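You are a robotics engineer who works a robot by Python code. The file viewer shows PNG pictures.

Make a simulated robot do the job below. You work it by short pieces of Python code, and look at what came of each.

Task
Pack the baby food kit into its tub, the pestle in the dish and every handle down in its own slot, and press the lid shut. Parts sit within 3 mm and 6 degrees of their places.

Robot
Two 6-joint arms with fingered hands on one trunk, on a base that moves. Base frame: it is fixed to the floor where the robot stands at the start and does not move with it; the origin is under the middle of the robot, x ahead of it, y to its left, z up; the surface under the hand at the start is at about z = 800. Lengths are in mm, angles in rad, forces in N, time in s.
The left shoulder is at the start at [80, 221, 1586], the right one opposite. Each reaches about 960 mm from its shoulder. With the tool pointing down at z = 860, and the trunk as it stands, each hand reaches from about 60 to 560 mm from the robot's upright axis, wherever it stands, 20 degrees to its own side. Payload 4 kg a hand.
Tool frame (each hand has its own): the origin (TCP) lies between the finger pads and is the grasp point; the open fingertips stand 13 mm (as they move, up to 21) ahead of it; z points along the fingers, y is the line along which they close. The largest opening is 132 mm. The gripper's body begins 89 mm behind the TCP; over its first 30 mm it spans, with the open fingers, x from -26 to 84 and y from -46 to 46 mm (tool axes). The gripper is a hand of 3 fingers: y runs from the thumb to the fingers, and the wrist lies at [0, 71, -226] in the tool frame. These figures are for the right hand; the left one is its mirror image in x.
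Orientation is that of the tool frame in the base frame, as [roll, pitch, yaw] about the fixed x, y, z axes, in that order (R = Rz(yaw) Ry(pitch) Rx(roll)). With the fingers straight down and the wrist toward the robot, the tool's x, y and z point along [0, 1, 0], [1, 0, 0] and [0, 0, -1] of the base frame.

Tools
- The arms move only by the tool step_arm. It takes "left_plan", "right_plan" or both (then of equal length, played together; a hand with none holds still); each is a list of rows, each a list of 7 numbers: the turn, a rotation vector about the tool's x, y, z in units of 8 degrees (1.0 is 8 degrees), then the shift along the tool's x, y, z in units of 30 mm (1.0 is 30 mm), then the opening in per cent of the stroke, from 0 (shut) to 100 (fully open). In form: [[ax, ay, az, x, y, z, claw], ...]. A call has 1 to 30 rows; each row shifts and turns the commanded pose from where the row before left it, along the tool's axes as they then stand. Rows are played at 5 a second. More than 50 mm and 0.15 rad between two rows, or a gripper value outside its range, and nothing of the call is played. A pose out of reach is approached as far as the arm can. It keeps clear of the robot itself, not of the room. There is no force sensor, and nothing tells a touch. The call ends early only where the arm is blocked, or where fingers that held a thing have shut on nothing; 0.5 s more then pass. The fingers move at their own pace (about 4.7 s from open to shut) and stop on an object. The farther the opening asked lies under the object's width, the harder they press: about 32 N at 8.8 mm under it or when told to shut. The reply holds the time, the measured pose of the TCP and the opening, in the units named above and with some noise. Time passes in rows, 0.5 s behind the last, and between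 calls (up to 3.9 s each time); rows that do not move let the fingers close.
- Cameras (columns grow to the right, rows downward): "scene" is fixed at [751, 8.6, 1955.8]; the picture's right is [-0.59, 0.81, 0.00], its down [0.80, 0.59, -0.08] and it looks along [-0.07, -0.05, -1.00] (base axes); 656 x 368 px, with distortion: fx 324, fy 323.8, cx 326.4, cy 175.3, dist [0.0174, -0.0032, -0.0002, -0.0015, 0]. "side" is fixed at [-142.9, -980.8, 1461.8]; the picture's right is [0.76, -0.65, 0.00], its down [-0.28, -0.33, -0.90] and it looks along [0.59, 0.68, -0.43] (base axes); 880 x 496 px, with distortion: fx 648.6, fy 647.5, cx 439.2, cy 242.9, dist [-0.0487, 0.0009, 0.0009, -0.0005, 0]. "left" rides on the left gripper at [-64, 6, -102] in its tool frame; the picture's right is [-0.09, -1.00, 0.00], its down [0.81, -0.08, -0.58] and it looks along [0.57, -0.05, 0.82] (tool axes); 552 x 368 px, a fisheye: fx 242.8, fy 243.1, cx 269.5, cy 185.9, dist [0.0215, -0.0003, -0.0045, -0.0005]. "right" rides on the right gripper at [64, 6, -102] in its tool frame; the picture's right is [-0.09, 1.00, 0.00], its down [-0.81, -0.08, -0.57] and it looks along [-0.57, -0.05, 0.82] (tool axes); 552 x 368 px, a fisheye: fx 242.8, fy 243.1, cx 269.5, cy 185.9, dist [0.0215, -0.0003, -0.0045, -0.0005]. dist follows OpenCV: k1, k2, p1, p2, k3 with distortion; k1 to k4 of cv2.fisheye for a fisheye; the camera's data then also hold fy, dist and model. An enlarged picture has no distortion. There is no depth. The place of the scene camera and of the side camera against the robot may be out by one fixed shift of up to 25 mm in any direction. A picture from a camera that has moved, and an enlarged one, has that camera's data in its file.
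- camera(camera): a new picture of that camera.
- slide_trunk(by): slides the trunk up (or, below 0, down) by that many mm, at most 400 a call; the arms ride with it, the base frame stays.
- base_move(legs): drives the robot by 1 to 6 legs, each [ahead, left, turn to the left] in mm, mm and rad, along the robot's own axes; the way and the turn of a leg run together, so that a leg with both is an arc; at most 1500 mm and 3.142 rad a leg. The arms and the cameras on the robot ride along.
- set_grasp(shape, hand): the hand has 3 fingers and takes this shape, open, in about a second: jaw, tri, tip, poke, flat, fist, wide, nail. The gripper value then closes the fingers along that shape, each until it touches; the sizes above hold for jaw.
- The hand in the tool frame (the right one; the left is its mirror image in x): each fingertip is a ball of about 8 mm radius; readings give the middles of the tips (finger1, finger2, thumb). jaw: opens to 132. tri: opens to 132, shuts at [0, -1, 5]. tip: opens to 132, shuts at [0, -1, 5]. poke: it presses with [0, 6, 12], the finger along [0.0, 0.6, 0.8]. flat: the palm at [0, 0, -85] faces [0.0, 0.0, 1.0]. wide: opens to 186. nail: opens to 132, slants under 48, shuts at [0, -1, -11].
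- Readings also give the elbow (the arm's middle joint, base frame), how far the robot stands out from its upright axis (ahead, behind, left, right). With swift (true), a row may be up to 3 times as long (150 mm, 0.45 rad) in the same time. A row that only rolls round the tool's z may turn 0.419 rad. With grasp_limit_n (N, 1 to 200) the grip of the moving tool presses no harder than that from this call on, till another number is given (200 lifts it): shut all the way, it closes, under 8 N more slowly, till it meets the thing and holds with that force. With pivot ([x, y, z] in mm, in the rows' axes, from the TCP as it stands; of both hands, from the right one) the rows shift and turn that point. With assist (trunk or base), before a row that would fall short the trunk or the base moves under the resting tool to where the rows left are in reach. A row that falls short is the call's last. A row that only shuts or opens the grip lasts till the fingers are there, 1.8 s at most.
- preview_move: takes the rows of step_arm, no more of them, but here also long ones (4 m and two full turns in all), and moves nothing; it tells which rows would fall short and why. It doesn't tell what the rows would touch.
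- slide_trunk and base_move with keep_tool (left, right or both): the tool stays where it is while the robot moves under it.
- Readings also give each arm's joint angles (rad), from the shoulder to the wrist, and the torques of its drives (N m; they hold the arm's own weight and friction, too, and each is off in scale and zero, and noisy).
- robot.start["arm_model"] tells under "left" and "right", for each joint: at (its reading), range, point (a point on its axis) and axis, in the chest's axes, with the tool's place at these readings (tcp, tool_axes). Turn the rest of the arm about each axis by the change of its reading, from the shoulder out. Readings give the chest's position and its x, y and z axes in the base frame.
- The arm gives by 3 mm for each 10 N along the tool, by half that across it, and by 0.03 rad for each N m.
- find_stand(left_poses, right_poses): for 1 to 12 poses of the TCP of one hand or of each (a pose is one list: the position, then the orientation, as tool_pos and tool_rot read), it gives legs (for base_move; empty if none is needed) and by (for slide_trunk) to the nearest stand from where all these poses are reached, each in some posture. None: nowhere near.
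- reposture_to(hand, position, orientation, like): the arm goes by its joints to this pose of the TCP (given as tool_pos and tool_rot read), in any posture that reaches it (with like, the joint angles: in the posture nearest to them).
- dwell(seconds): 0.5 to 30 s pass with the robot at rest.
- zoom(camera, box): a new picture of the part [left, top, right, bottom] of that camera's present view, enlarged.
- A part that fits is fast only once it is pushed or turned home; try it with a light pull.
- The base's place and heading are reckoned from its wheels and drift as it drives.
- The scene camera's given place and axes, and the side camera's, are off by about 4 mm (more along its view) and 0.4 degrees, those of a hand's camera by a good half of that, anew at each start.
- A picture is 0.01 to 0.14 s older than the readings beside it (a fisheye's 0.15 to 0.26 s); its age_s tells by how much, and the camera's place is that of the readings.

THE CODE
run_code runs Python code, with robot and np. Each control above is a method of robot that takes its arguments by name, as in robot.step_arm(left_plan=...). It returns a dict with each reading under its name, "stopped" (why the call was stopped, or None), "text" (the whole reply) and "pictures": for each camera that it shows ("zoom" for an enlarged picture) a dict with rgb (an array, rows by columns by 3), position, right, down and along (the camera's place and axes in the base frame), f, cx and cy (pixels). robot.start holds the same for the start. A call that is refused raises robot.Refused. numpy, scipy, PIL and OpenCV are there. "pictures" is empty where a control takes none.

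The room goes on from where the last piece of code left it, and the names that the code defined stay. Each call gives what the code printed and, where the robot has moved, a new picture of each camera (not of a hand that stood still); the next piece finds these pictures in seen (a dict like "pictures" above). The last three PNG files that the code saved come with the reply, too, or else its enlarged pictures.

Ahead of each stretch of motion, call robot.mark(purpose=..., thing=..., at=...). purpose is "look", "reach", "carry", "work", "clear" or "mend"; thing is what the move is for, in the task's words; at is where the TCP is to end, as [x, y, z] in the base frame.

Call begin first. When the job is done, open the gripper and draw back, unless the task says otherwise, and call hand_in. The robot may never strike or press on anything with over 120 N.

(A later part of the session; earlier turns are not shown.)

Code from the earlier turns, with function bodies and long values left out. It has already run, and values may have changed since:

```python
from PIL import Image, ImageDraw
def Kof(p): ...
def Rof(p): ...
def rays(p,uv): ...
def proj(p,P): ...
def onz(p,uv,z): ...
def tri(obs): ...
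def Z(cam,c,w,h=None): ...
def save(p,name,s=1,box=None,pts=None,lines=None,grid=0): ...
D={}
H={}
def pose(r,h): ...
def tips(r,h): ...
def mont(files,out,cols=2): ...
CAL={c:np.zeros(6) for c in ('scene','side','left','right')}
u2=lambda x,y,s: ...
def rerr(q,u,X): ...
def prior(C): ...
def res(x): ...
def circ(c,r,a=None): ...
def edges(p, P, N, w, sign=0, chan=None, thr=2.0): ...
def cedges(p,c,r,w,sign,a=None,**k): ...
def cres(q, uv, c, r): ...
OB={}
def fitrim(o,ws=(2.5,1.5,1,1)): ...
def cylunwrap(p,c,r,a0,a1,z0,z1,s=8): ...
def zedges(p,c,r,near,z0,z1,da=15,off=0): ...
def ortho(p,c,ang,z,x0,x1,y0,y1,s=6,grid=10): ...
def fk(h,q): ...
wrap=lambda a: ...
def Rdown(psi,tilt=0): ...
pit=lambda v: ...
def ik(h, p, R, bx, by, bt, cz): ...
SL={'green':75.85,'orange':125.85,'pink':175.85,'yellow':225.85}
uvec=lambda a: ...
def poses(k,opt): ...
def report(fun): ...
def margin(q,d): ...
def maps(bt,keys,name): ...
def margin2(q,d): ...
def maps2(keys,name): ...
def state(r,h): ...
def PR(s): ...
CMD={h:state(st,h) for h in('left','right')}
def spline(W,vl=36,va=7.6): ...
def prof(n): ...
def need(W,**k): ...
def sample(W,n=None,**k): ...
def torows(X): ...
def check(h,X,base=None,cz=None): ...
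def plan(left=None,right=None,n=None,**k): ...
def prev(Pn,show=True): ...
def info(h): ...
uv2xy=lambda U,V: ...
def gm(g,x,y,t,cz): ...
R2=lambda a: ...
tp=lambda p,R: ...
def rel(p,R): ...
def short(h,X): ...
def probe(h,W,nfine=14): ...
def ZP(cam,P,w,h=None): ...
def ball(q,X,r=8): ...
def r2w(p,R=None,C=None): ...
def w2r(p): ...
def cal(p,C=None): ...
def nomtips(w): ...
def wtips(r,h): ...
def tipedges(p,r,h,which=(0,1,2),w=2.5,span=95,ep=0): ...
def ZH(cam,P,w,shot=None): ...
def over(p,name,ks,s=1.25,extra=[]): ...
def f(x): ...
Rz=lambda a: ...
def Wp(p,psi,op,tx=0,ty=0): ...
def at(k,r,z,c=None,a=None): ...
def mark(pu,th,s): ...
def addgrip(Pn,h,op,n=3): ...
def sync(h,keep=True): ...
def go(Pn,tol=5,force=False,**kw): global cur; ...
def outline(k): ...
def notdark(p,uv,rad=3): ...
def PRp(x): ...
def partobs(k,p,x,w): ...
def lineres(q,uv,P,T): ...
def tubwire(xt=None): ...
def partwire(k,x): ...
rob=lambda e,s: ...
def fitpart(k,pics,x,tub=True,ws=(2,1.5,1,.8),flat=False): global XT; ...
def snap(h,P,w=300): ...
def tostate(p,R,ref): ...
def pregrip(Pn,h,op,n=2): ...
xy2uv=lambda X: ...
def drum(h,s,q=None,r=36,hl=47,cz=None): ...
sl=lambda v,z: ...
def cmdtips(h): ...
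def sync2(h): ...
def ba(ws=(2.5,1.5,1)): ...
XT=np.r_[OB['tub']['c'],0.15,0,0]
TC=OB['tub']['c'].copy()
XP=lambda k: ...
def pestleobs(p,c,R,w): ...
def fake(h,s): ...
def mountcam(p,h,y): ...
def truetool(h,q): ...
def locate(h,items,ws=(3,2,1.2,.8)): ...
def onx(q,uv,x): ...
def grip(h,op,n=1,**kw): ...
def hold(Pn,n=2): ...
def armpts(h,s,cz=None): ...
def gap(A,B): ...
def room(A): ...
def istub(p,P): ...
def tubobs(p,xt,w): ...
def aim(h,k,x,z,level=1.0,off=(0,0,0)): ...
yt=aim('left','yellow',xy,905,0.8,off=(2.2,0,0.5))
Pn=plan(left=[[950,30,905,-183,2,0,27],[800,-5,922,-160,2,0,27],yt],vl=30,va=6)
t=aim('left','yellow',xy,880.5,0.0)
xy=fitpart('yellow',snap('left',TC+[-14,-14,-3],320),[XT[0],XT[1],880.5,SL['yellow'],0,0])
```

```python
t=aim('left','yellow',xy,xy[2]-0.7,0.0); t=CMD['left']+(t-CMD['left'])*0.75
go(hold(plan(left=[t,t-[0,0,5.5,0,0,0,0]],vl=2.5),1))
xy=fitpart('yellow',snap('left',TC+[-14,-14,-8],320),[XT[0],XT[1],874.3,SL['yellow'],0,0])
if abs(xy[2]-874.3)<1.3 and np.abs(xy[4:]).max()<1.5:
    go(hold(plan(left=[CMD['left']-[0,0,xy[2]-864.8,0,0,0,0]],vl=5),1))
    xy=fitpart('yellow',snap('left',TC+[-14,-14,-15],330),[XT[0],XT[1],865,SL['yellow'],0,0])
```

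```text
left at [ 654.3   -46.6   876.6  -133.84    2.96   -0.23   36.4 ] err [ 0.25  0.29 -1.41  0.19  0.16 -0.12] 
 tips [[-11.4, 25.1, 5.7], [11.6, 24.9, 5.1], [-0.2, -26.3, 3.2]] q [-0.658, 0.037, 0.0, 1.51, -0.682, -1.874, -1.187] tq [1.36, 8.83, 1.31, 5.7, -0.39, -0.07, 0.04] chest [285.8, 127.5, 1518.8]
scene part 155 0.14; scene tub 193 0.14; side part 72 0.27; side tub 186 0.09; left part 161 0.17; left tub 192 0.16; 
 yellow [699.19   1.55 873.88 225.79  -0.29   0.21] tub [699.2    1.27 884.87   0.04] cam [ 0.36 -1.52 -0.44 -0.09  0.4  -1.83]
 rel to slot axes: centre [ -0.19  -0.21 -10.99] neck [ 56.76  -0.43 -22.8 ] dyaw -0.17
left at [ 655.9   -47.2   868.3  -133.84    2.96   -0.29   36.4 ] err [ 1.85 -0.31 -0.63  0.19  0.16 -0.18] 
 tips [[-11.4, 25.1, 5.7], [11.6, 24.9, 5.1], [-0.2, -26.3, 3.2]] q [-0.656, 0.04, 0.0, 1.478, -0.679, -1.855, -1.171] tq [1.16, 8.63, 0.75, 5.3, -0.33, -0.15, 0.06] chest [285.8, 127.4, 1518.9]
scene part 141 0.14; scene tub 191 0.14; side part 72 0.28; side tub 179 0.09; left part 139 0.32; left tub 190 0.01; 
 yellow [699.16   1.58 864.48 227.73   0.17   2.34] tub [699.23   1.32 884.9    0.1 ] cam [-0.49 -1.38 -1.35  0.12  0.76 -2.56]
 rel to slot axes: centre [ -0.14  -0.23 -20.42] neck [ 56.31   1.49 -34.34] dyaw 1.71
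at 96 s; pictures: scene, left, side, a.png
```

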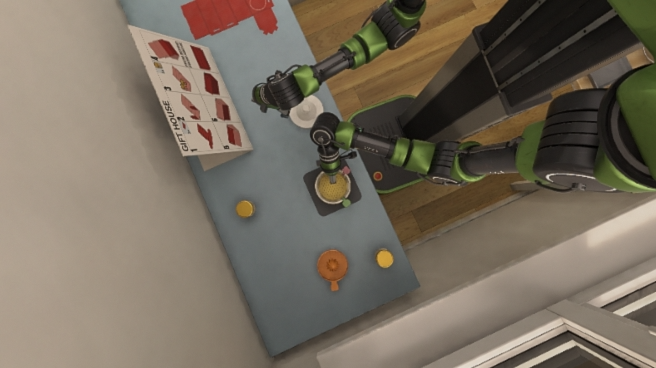

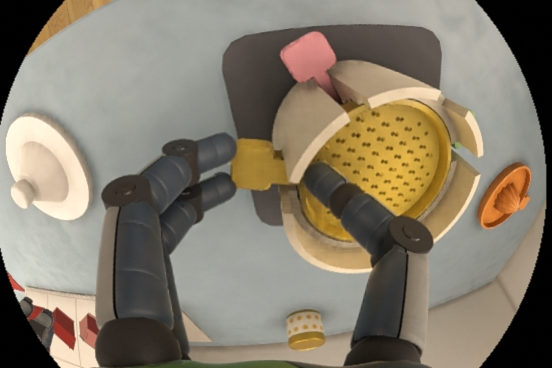

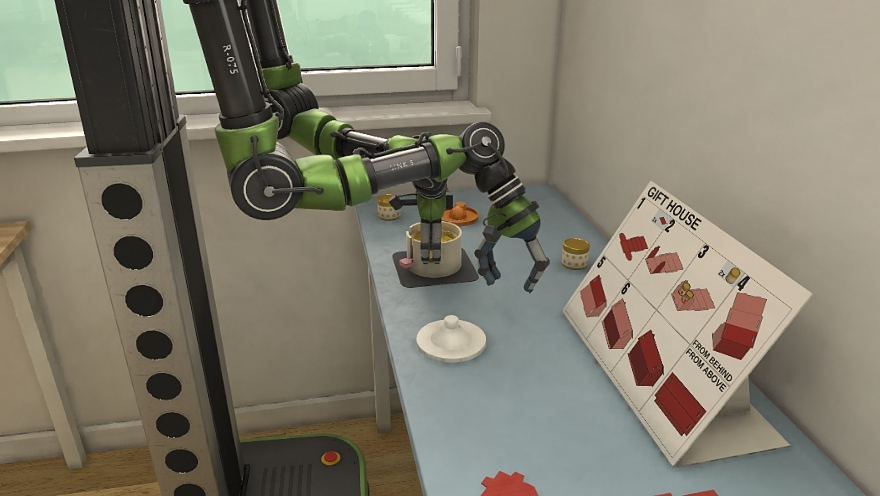

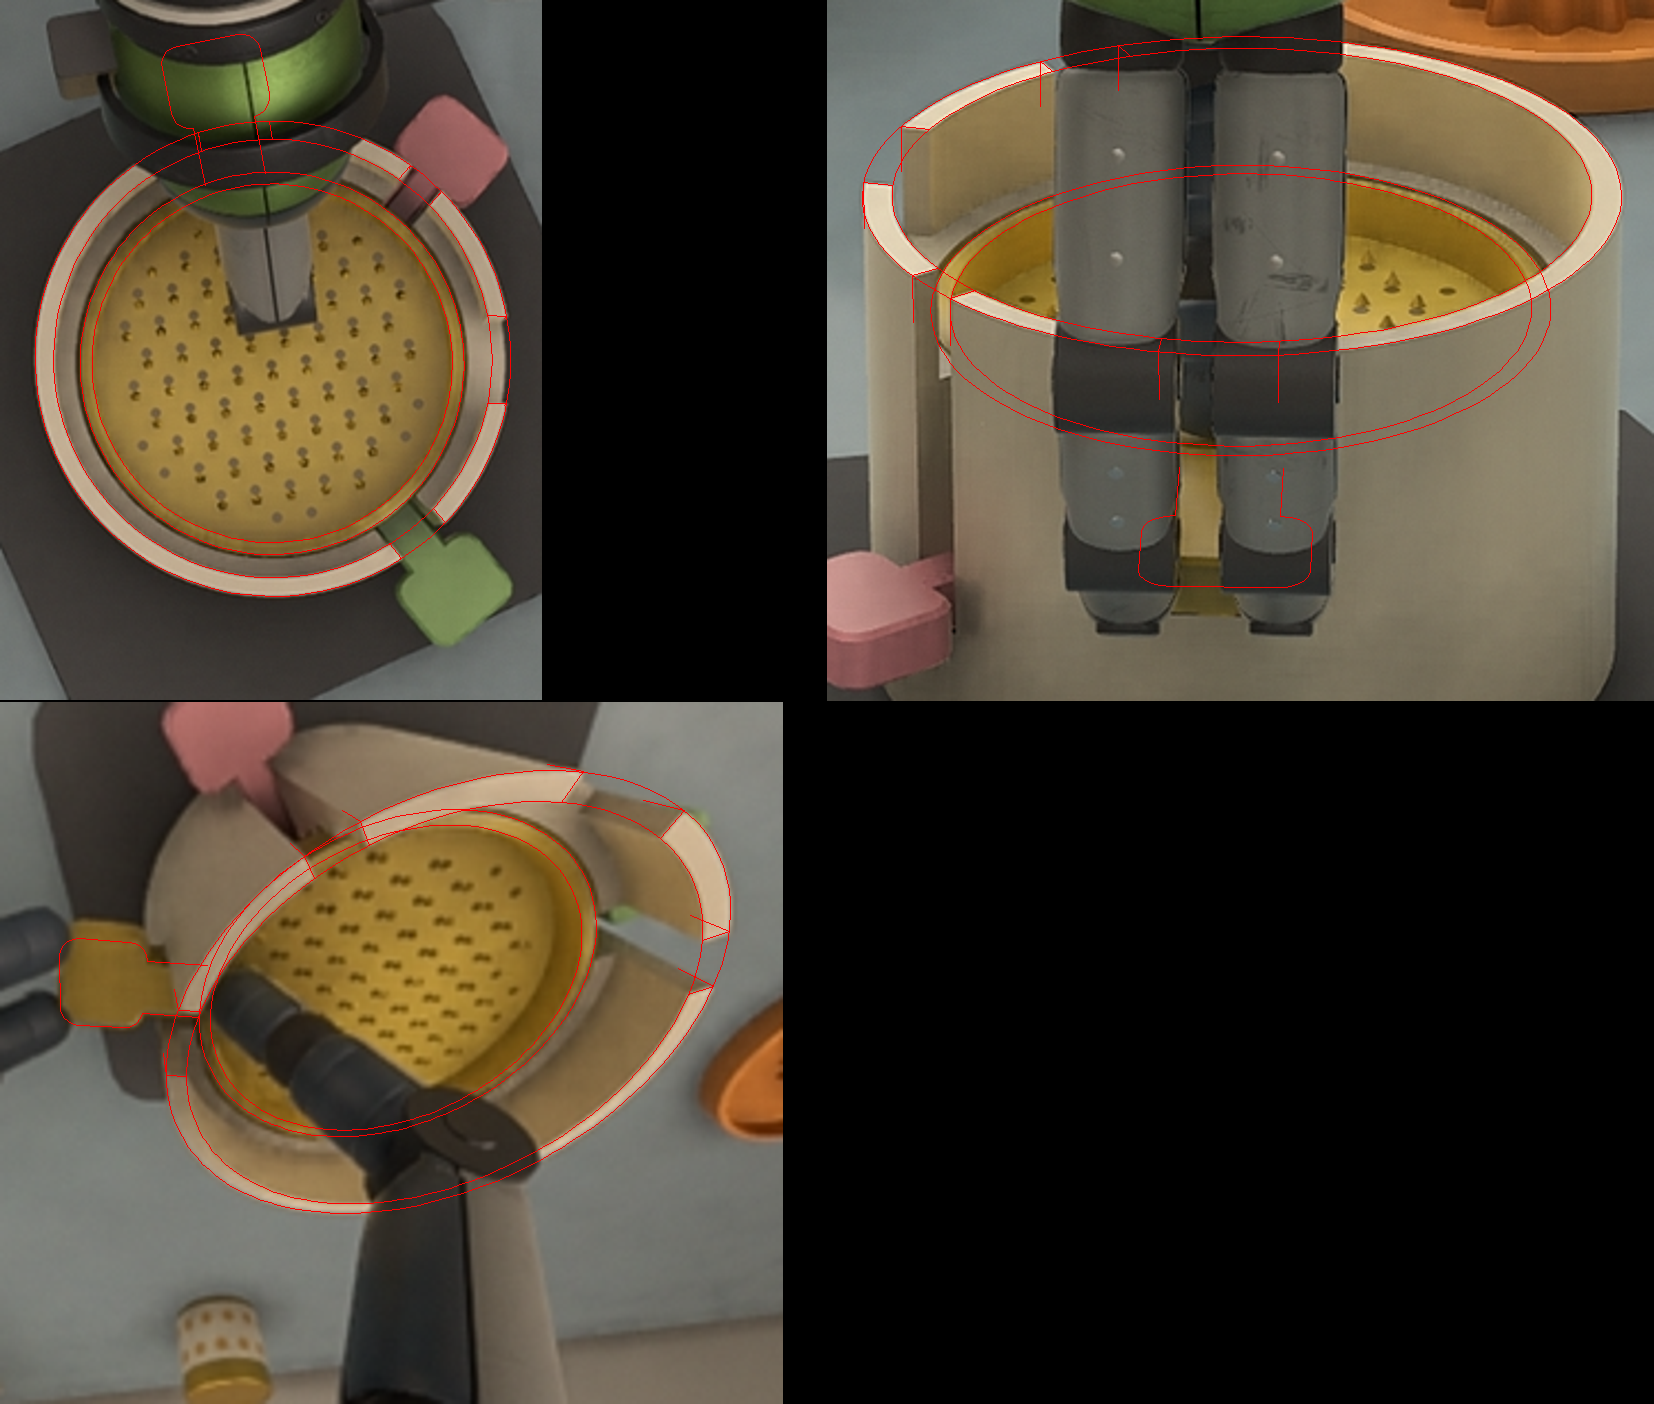

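```python
oa=np.degrees(OB['orange']['a']); s=Wp(at('orange',68.2,815.3),oa,44,1.8)
A=np.array([xy2uv(v) for v in np.concatenate(drum('left',s,cz=1475,r=35,hl=40))]); print('B grasp drum',A[A[:,1].argmax()],A[A[:,2]<1030][:,1].max())
p=D['yellow']; q=cal(p); oc=OB['orange']['c']
PRO=[(802.5,23.3),(807.5,21.8),(812.5,19.6),(817.5,16.8),(822.5,13),(827.5,8),(832,2)]
save(p,'t0.png',7,box=(125,205,255,325))
save(p,'t1.png',7,box=(125,205,255,325),lines=[proj(q,circ([oc[0],oc[1],z],r)) for z,r in PRO])
p=ZH('left',oc+[0,0,5],70); q=cal(p); save(p,'t2.png',1.5)
p=H['o2']; q=cal(p); save(p,'t3.png',4,box=(140,120,360,330),lines=[proj(q,circ([oc[0],oc[1],z],r)) for z,r in PRO])
mont([f't{n}.png' for n in range(4)],'a.png')
```

```text
B grasp drum [ 776.47  775.71 1038.43] 774.9779898299686
at 96 s; pictures: a.png
```

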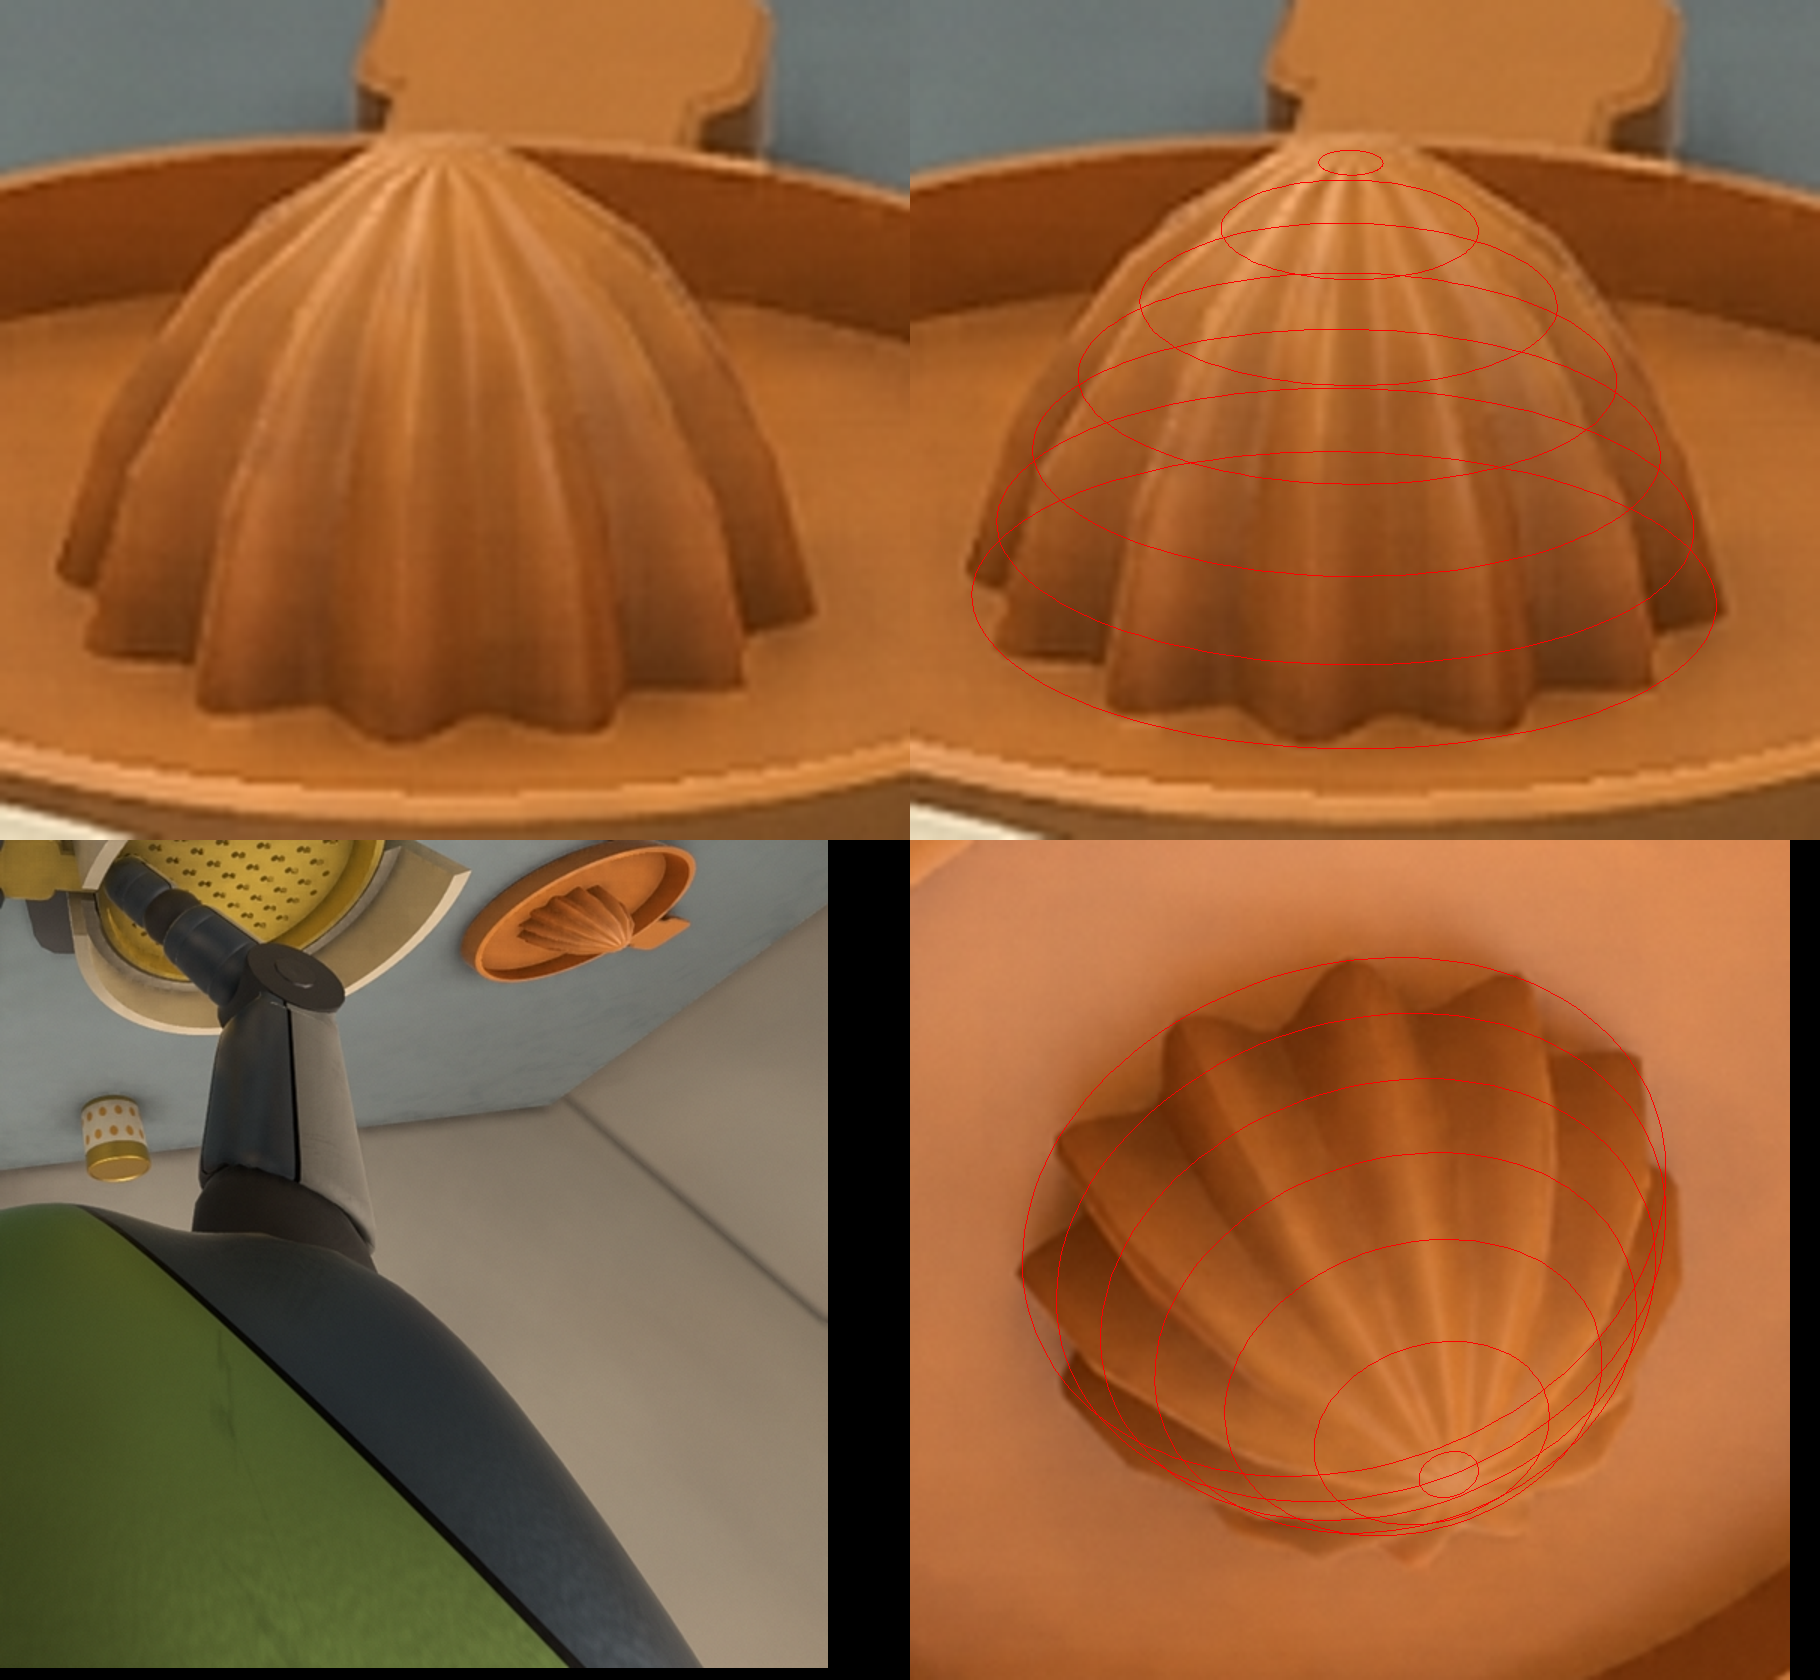

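```python
CMD['left'][6]=47
up=CMD['left']+[0,0,38,0,-3,0,0]
po=oa-15; g=Wp(at('orange',-1.35,816.8,a=np.radians(po)),po,50,-0.8)
keep=CMD['left'].copy(); CMD['left']=up
for W in ([[770,0,915,-112,-12,0,50],[890,110,885,-55,-17,0,50],[922,152,862,0,-8,0,50],g+[0,0,30,0,0,0,0]],):
    P2=plan(left=W); Q=check('left',P2['left']); print(Q[:,5],Q[:,7].round())
    print([(round(np.linalg.norm((s[:3]-38*uvec(np.radians(s[3])))[:2]-w2r(TC)[:2])),round(np.min([(PR(s)[0]+PR(s)[1]@v)[2] for v in nomtips(50)])-10.5)) for s in P2['left']])
CMD['left']=keep
print(check('left',[g,g+[0,0,30,0,0,0,0]]),room(armpts('left',g)))
```

```text
[-1.93 -1.92 -1.9  -1.88 -1.87 -1.88 -1.89 -1.89 -1.9  -1.9  -1.91 -1.91 -1.92 -1.94 -1.95 -1.97 -1.99 -2.   -2.   -2.   -1.99 -1.97 -1.94 -1.92
 -1.91] [541. 539. 537. 537. 540. 546. 552. 558. 565. 573. 580. 586. 592. 598. 604. 612. 621. 630. 639. 647. 655. 663. 672. 677. 679.]
[(29, 892), (19, 893), (10, 893), (41, 894), (73, 894), (99, 893), (123, 890), (145, 886), (165, 881), (182, 876), (197, 871), (209, 865), (217, 861), (222, 858), (227, 855), (230, 853), (233, 851), (235, 849), (236, 847), (237, 844), (237, 841), (237, 838), (238, 835), (238, 833), (238, 832)]
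[[  0.45   0.49   0.     0.71   0.37  -1.79   0.56 699.14]
 [  0.45   0.44   0.     0.9    0.38  -1.91   0.61 679.36]] 58.605365736418506
at 96 s; pictures: none, as the robot has not moved
```

```python
mark('clear','grater',up); go(pregrip(plan(left=[CMD['left']+[0,0,22,0,0,0,0],up+[0,0,2,0,0,0,0]],vl=16),'left',47,2))
P2=plan(left=[[770,0,916,-112,-12,0,50],[890,112,876,-55,-21,0,50],[922,153,858,0,-11,0,50],g+[0,0,26,0,0,0,0]]); prev(P2)
mark('reach','juicer',g); go(hold(P2,2))
d=locate('left',[(ZH('left',oc,260),'orange')])
xy=fitpart('yellow',[ZP('scene',TC,109),ZP('side',TC,147)],[XT[0],XT[1],865,SL['yellow'],0,0])
```

```text
left at [ 655.5   -47.5   907.9  -133.77    0.26    0.06   46.7 ] err [ 1.45 -0.61 -1.03  0.25  0.46  0.16] 
 tips [[-11.7, 30.8, 5.0], [11.4, 31.4, 4.3], [0.7, -33.2, 3.9]] q [-0.635, 0.01, 0.0, 1.639, -0.665, -1.922, -1.257] tq [1.98, 7.94, 1.26, 6.46, -0.32, -0.2, -0.1] chest [285.8, 127.7, 1518.8]
left 25 rows
 min [ -0.63   0.     0.     0.87  -0.66  -1.96  -1.32 535.87] 
 max [  0.45   0.44   0.     1.68   0.38  -1.84   0.6  681.89] 
 step [ 0.12  0.04  0.    0.08  0.07  0.02  0.12 10.92]
every row is in reach
left fingertips at the last pose, as now bent (base frame): [[960.0, 164.0, 839.0], [950.0, 186.0, 839.0], [897.0, 148.0, 839.0]]
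left at [926.3  161.1  842.8   25.39  -1.07   0.17  48.7 ] err [ 1.05 -0.48  0.   -0.02 -0.27  0.17] 
 tips [[-12.3, 33.3, 4.2], [11.5, 32.1, 5.0], [0.4, -34.2, 3.6]] q [0.443, 0.449, 0.0, 0.855, 0.374, -1.873, 0.597] tq [0.99, 14.56, 0.84, 5.85, 0.5, -0.46, 0.11] chest [287.5, 125.4, 1519.3]
[('orange', 101, 0.04)] [-0.35 -1.67  0.11  0.02 -0.13  1.39]
true [928.73 162.59 842.39  25.14  -0.97   0.04  50.  ] true-reported [ 2.43  1.49 -0.41 -0.25  0.1  -0.14] true-cmd [ 3.48  1.01 -0.41 -0.26 -0.17  0.04]
scene part 211 0.14; scene tub 224 0.14; side part 133 0.19; side tub 231 0.09; 
 yellow [699.12   1.67 864.69 225.11   0.47   0.19] tub [699.19   1.29 884.93   0.03] cam [ 0.  0.  0. -0. -0.  0.]
 rel to slot axes: centre [ -0.22  -0.31 -20.24] neck [ 56.73  -1.06 -32.04] dyaw -0.85
at 105 s; pictures: scene, left, side, b.png, a.png
```

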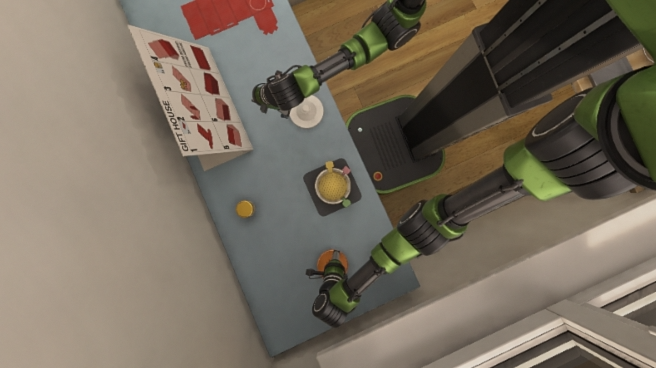

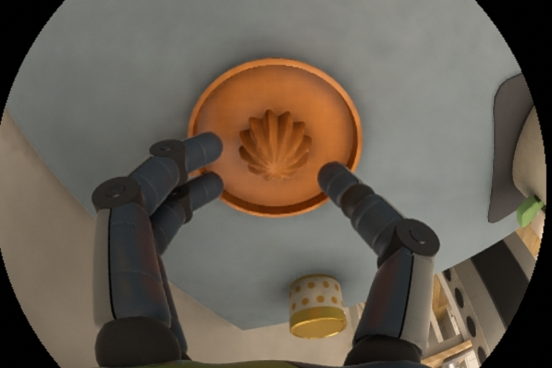

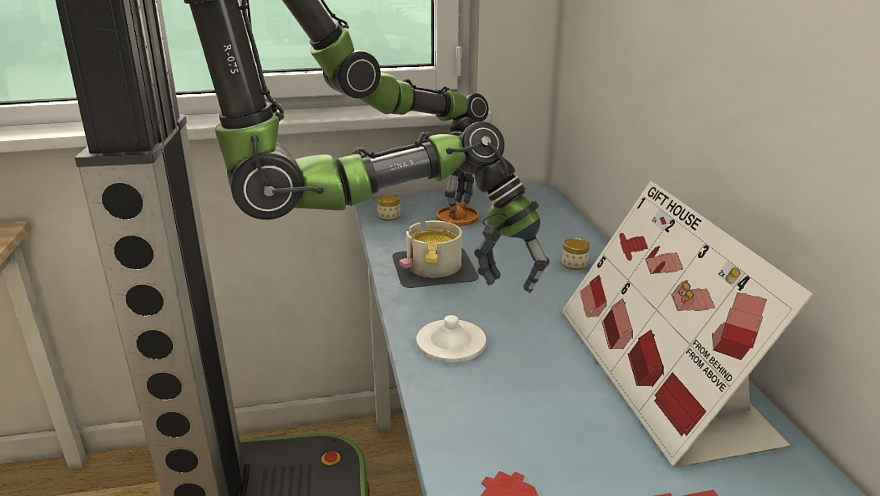

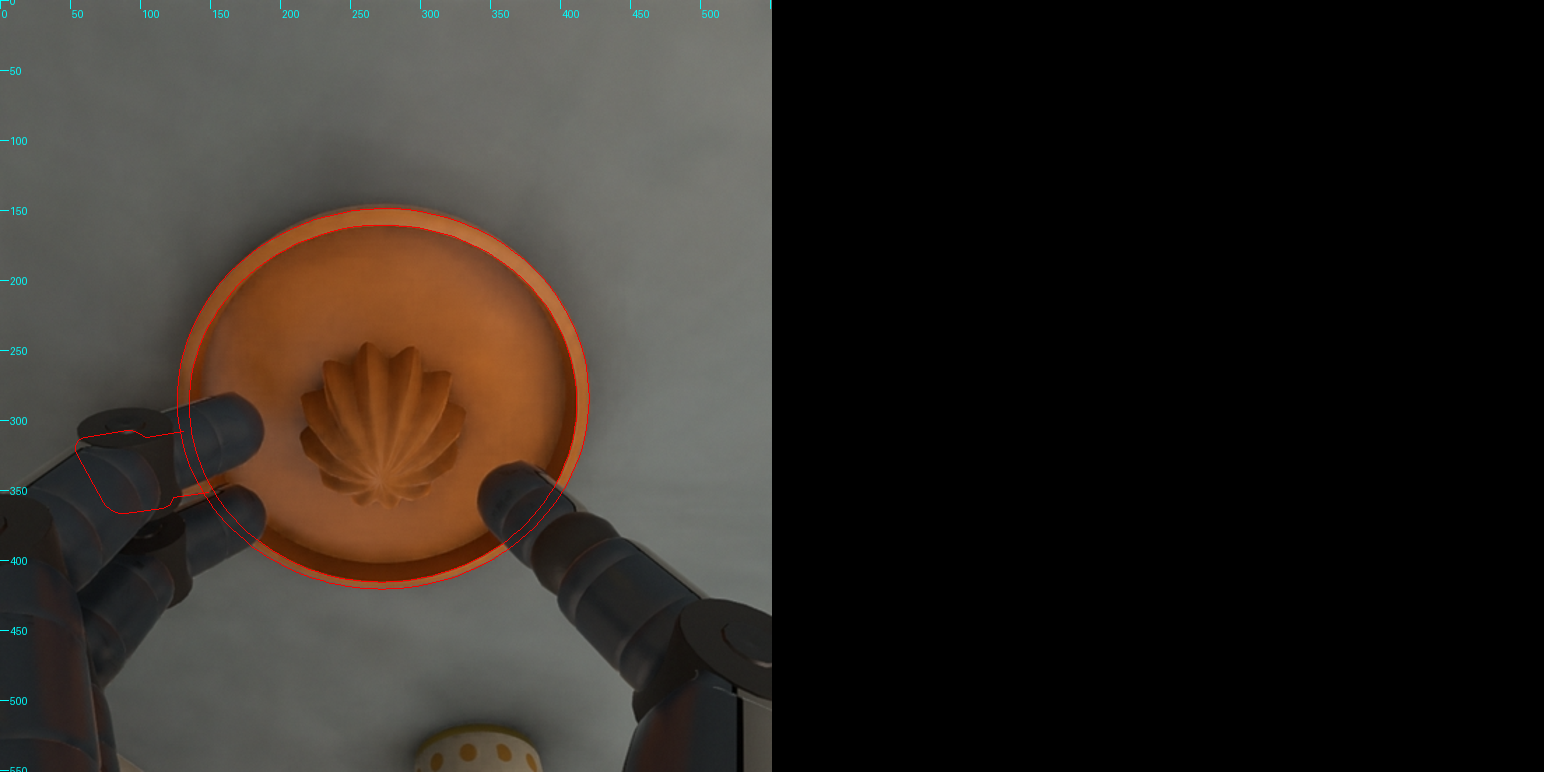

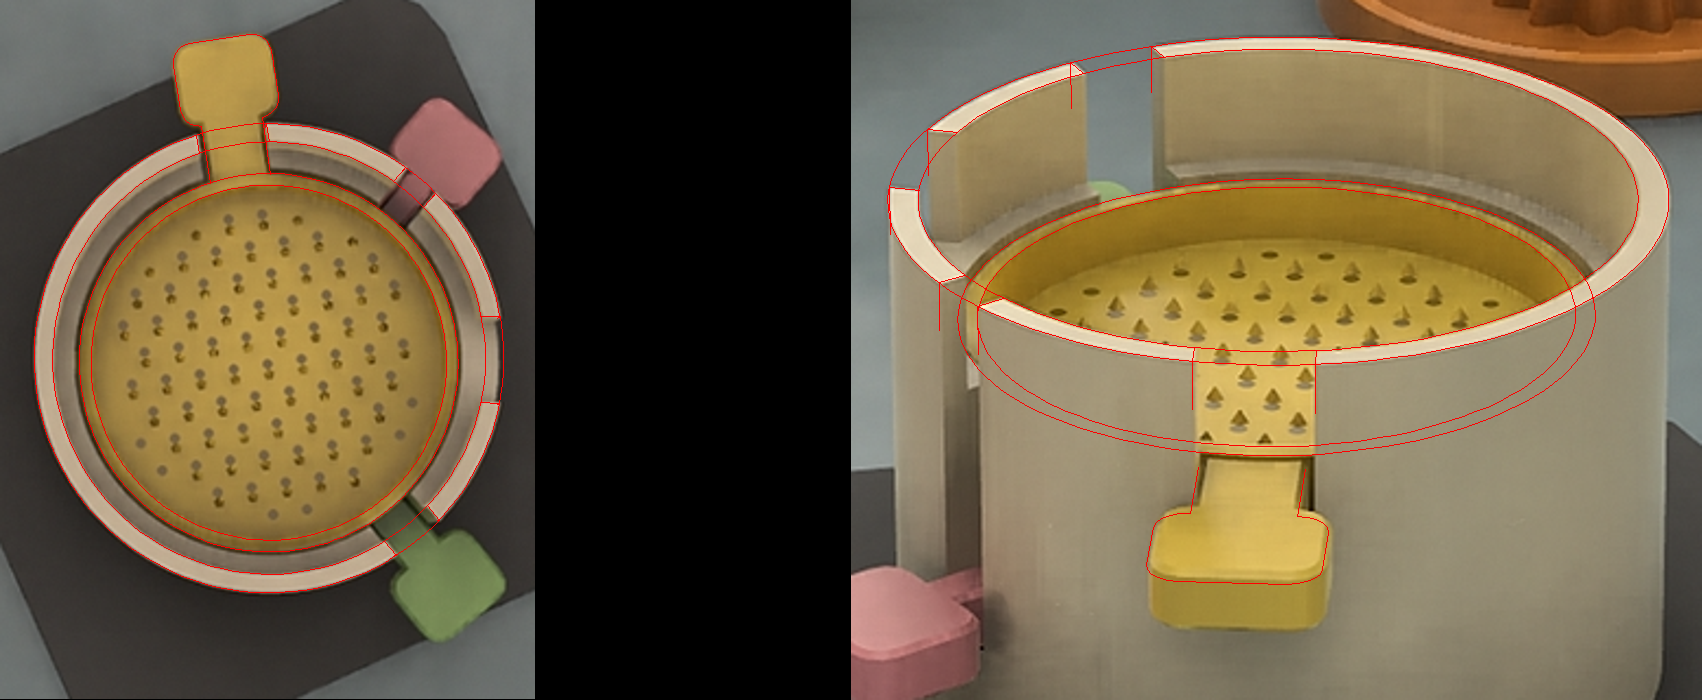

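```python
g1=g.copy(); g1[:6]-=[3.0,0.9,0.9,-0.2,-0.1,0]
go(hold(plan(left=[g1+[0,0,12,0,0,0,0],g1],vl=8),1))
pO0=ZH('left',oc,280); d=locate('left',[(pO0,'orange')]); e=(CMD['left']+d-g)[:6]; print('true-target',e)
def fixz(h,box):
    z=robot.zoom(camera=h,box=box)['pictures']['zoom']; z['cam']=h; z['ep']=1; return z
BOX=[150,40,400,290]; F0_=fixz('left',BOX)
if np.linalg.norm(e[:2])<2 and e[2]<1.0:
    grip('left',25,3,grasp_limit_n=9); F1=fixz('left',BOX)
    mark('carry','juicer',Wp([TC[0],TC[1],883],0,0)); go(hold(plan(left=[CMD['left']+[0,0,16,0,0,0,0]],vl=6),1)); F2=fixz('left',BOX)
    xo=fitpart('orange',snap('left',oc+[0,0,15],280),XP('orange')+[0,0,14.5,0,0,0],tub=False,ws=(3,2,1.5,1,.8))
    Image.fromarray(np.hstack([F0_['rgb'],F1['rgb'],F2['rgb']])).save('b.png')
```

```text
left at [924.3  161.4  817.9   25.57  -0.78   0.06  49.  ] err [ 2.05  0.72  2.   -0.04 -0.08  0.06] 
 tips [[-12.3, 33.3, 4.2], [11.5, 32.1, 5.0], [0.0, -32.8, 4.0]] q [0.442, 0.497, 0.0, 0.691, 0.37, -1.768, 0.56] tq [1.65, 13.97, 1.24, 4.29, 0.29, -0.03, 0.03] chest [286.1, 127.1, 1519.3]
[('orange', 109, 0.06)] [-0.18 -2.03 -1.09 -0.32 -0.21 -0.09]
true [924.8  160.67 817.53  25.58  -0.73  -0.01  50.  ] true-reported [ 0.5  -0.73 -0.37  0.02  0.05 -0.07] true-cmd [ 2.56 -0.02  1.63 -0.03 -0.03 -0.01]
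true-target [-0.44 -0.92  0.73  0.17  0.07 -0.01]
left at [924.6  161.5  817.5   25.79  -0.78   0.11  36.5 ] err [ 2.35  0.82  1.6   0.19 -0.08  0.11] 
 tips [[-12.1, 26.5, 5.5], [12.4, 25.8, 5.5], [-0.4, -26.2, 3.8]] q [0.443, 0.496, 0.0, 0.691, 0.372, -1.766, 0.562] tq [1.26, 13.54, 0.53, 4.21, 0.23, -0.16, 0.05] chest [286.5, 127.2, 1519.3]
left at [924.1  160.5  832.    25.79  -0.89   0.11  36.1 ] err [ 1.85 -0.18  0.1   0.18 -0.19  0.11] 
 tips [[-12.1, 26.5, 5.5], [12.4, 25.8, 5.5], [-0.4, -26.2, 3.8]] q [0.442, 0.457, 0.0, 0.808, 0.377, -1.834, 0.592] tq [0.55, 14.98, 0.98, 5.83, 0.48, -0.43, 0.05] chest [288.5, 127.4, 1518.5]
scene part 51 0.0; side part 168 0.21; left part 114 0.07; 
 orange [920.46 166.67 826.48  41.73  -0.14   0.17] tub [699.19   1.29 884.93   0.03] cam [-0.08 -1.1  -1.11  1.66 -0.17 -1.03]
at 109 s; pictures: scene, left, side, a.png, b.png
```

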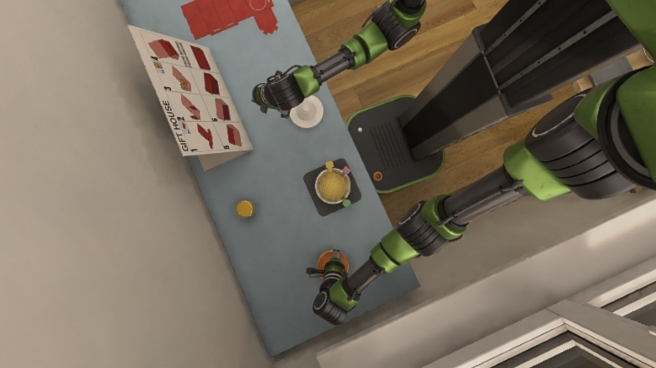

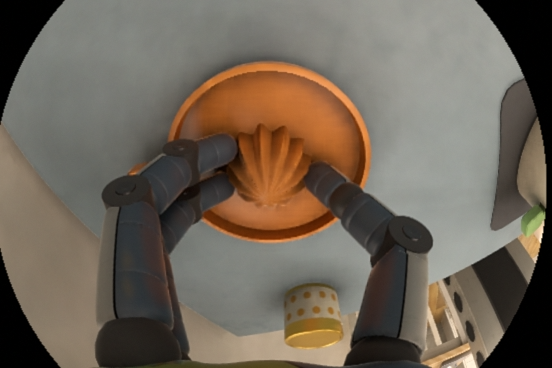

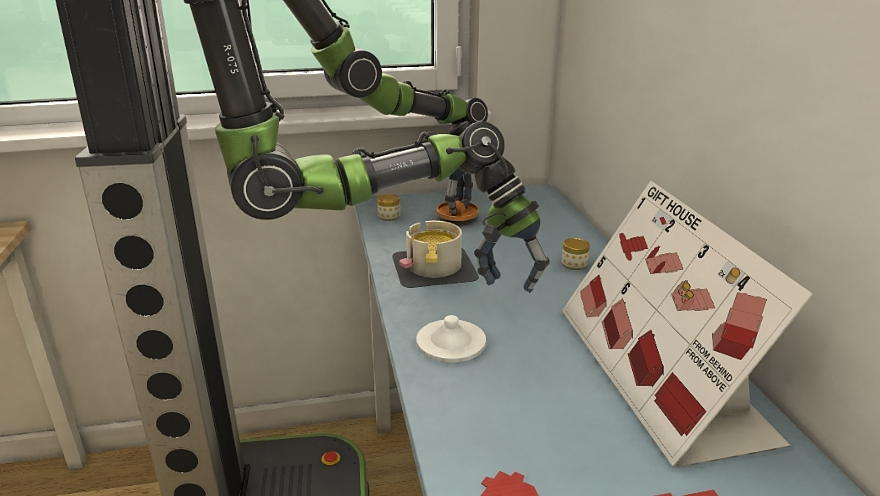

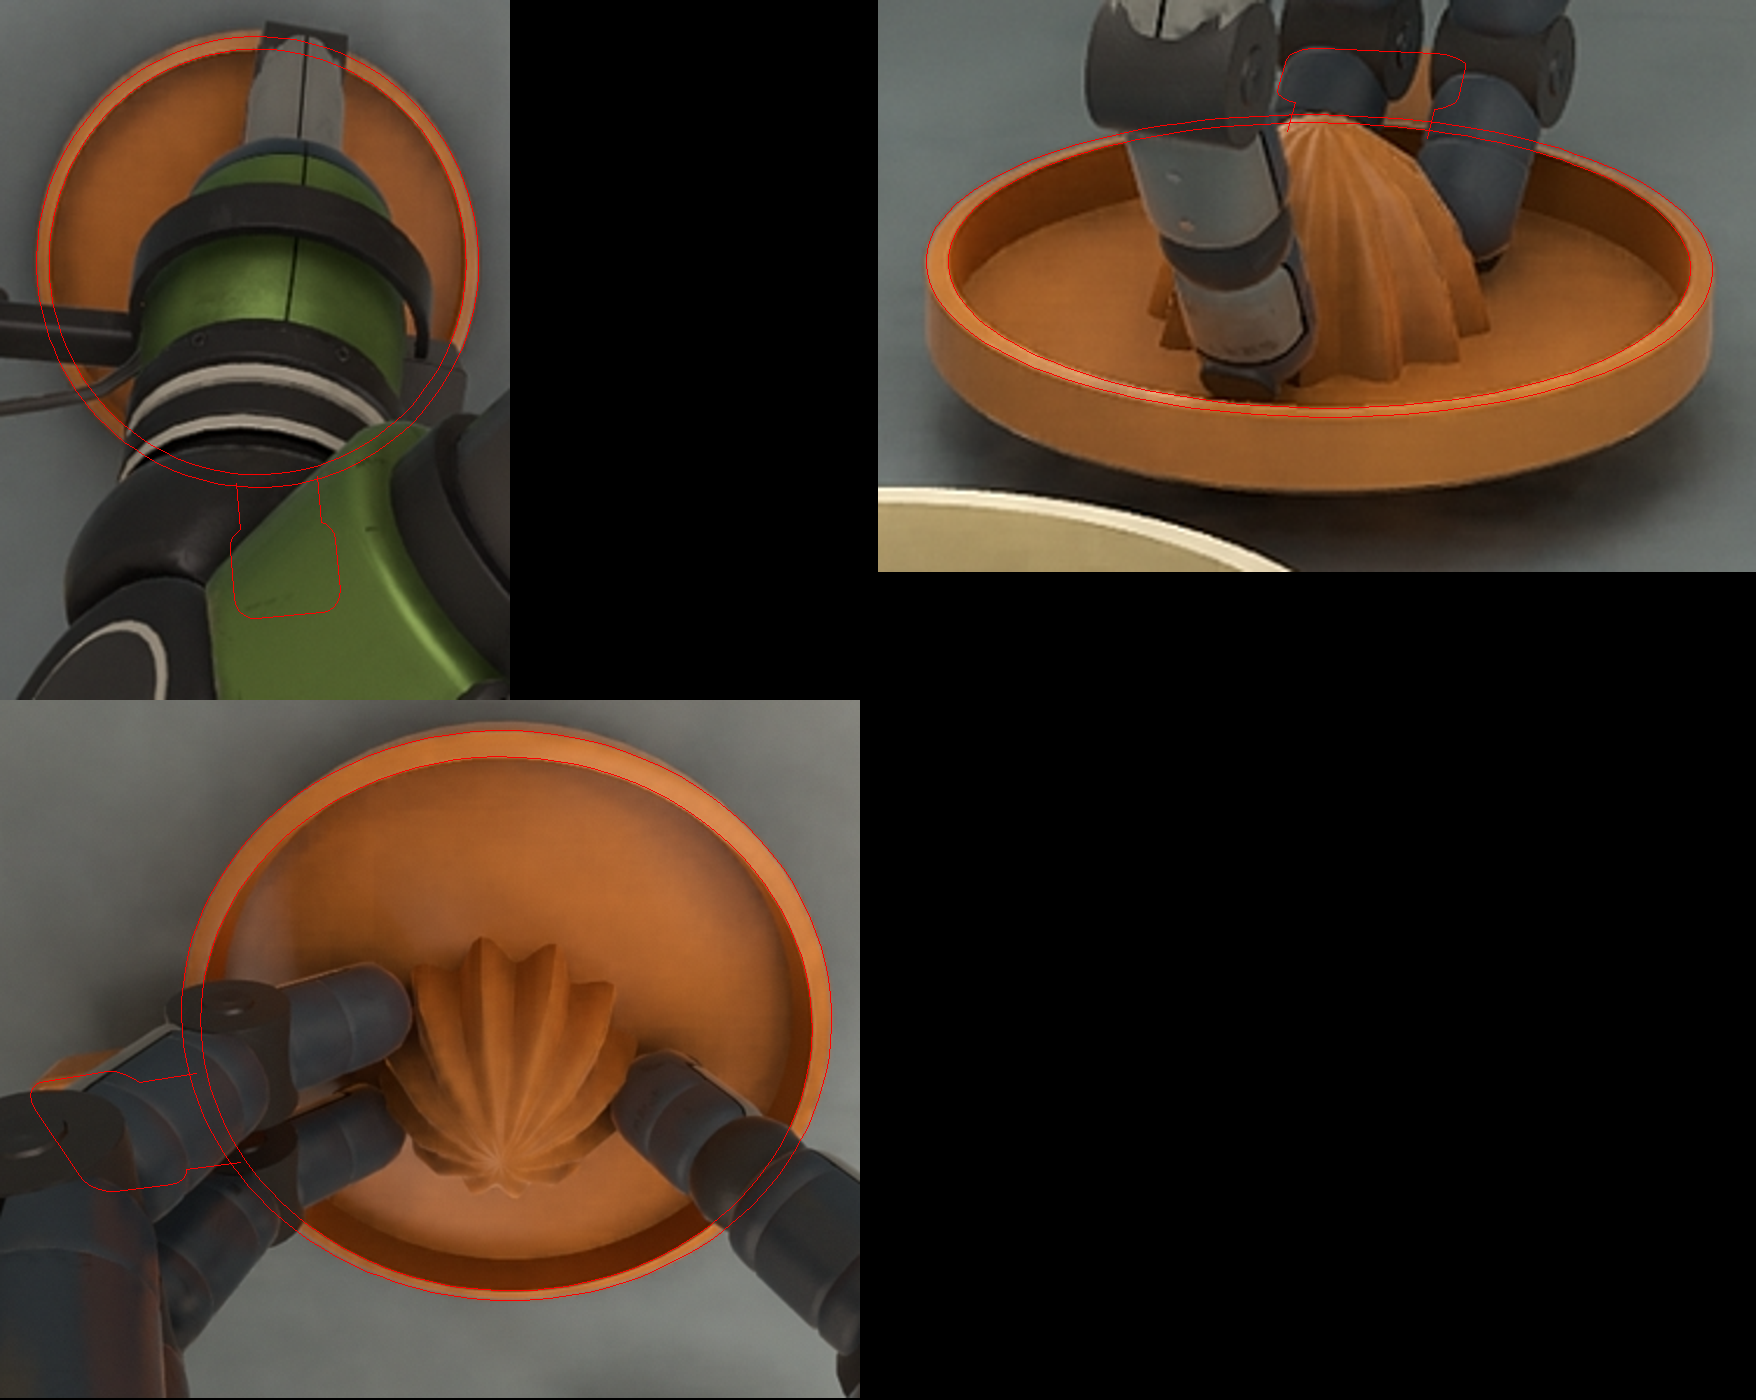

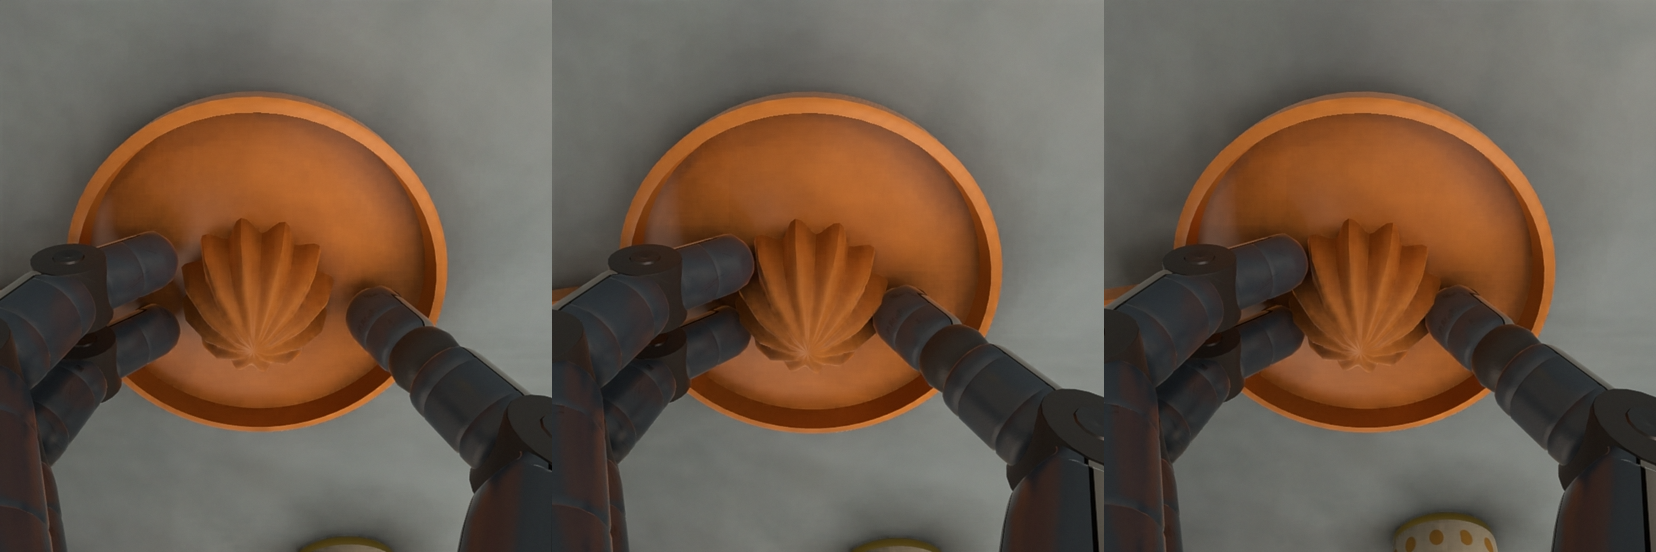

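```python
ot=aim('left','orange',xo,905.5,0.7,off=(2.2,0,0.2)); print(ot)
Pn=plan(left=[[912,150,878,48,-0.7,0,25],[840,98,922,80,-0.7,0,25],ot],vl=24,va=6.5); prev(Pn)
print([(round(np.linalg.norm(s[:2]-w2r(TC)[:2])),round(s[2]-17.5)) for s in Pn['left']],min(room(armpts('left',s)) for s in Pn['left']))
go(hold(Pn,2)); F3=fixz('left',BOX)
xo=fitpart('orange',snap('left',TC+[-8,10,15],300),[XT[0],XT[1],905.5,SL['orange'],0,0],ws=(3,2,1.5,1,.8))
Image.fromarray(np.hstack([F2['rgb'],F3['rgb']])).save('b.png')
```

```text
[701.73  -2.14 910.92 109.83  -0.79   0.13  25.  ]
left 18 rows
 min [ -0.18  -0.25  -0.     0.83   0.32  -1.89   0.59 473.11] 
 max [  0.46   0.45  -0.     1.92   0.69  -1.06   2.63 686.92] 
 step [ 0.08  0.06  0.    0.11  0.07  0.09  0.14 22.1 ]
every row is in reach
left fingertips at the last pose, as now bent (base frame): [[705.0, 26.0, 906.0], [683.0, 18.0, 906.0], [712.0, -27.0, 907.0]]
[(272, 814), (272, 819), (271, 829), (267, 842), (261, 854), (254, 865), (242, 876), (226, 887), (206, 896), (184, 903), (161, 904), (138, 904), (114, 904), (91, 903), (68, 902), (44, 900), (21, 897), (6, 895), (2, 893)] 62.8592763706952
left at [703.7   -2.7  910.5  109.8   -0.84   0.17  36.1 ] err [ 1.97 -0.56 -0.42 -0.03 -0.05  0.04] 
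 tips [[-12.1, 26.5, 5.5], [12.4, 25.8, 5.5], [-0.4, -26.2, 3.8]] q [-0.19, -0.244, 0.0, 1.901, 0.321, -1.042, 2.625] tq [1.26, 4.43, 0.49, 7.3, 0.41, 0.44, 0.04] chest [285.2, 127.4, 1519.8]
scene part 62 0.13; scene tub 108 0.14; side part 145 0.09; side tub 105 0.09; left part 97 0.08; left tub 63 0.07; 
 orange [699.07   0.89 905.39 125.29  -0.52   0.08] tub [699.28   1.27 884.91   0.08] cam [-0.48 -0.98  0.06  2.17 -1.63  1.29]
 rel to slot axes: centre [-0.18  0.39 20.48] neck [56.79 -0.42  8.8 ] dyaw -0.71
at 114 s; pictures: scene, left, side, a.png, b.png
```

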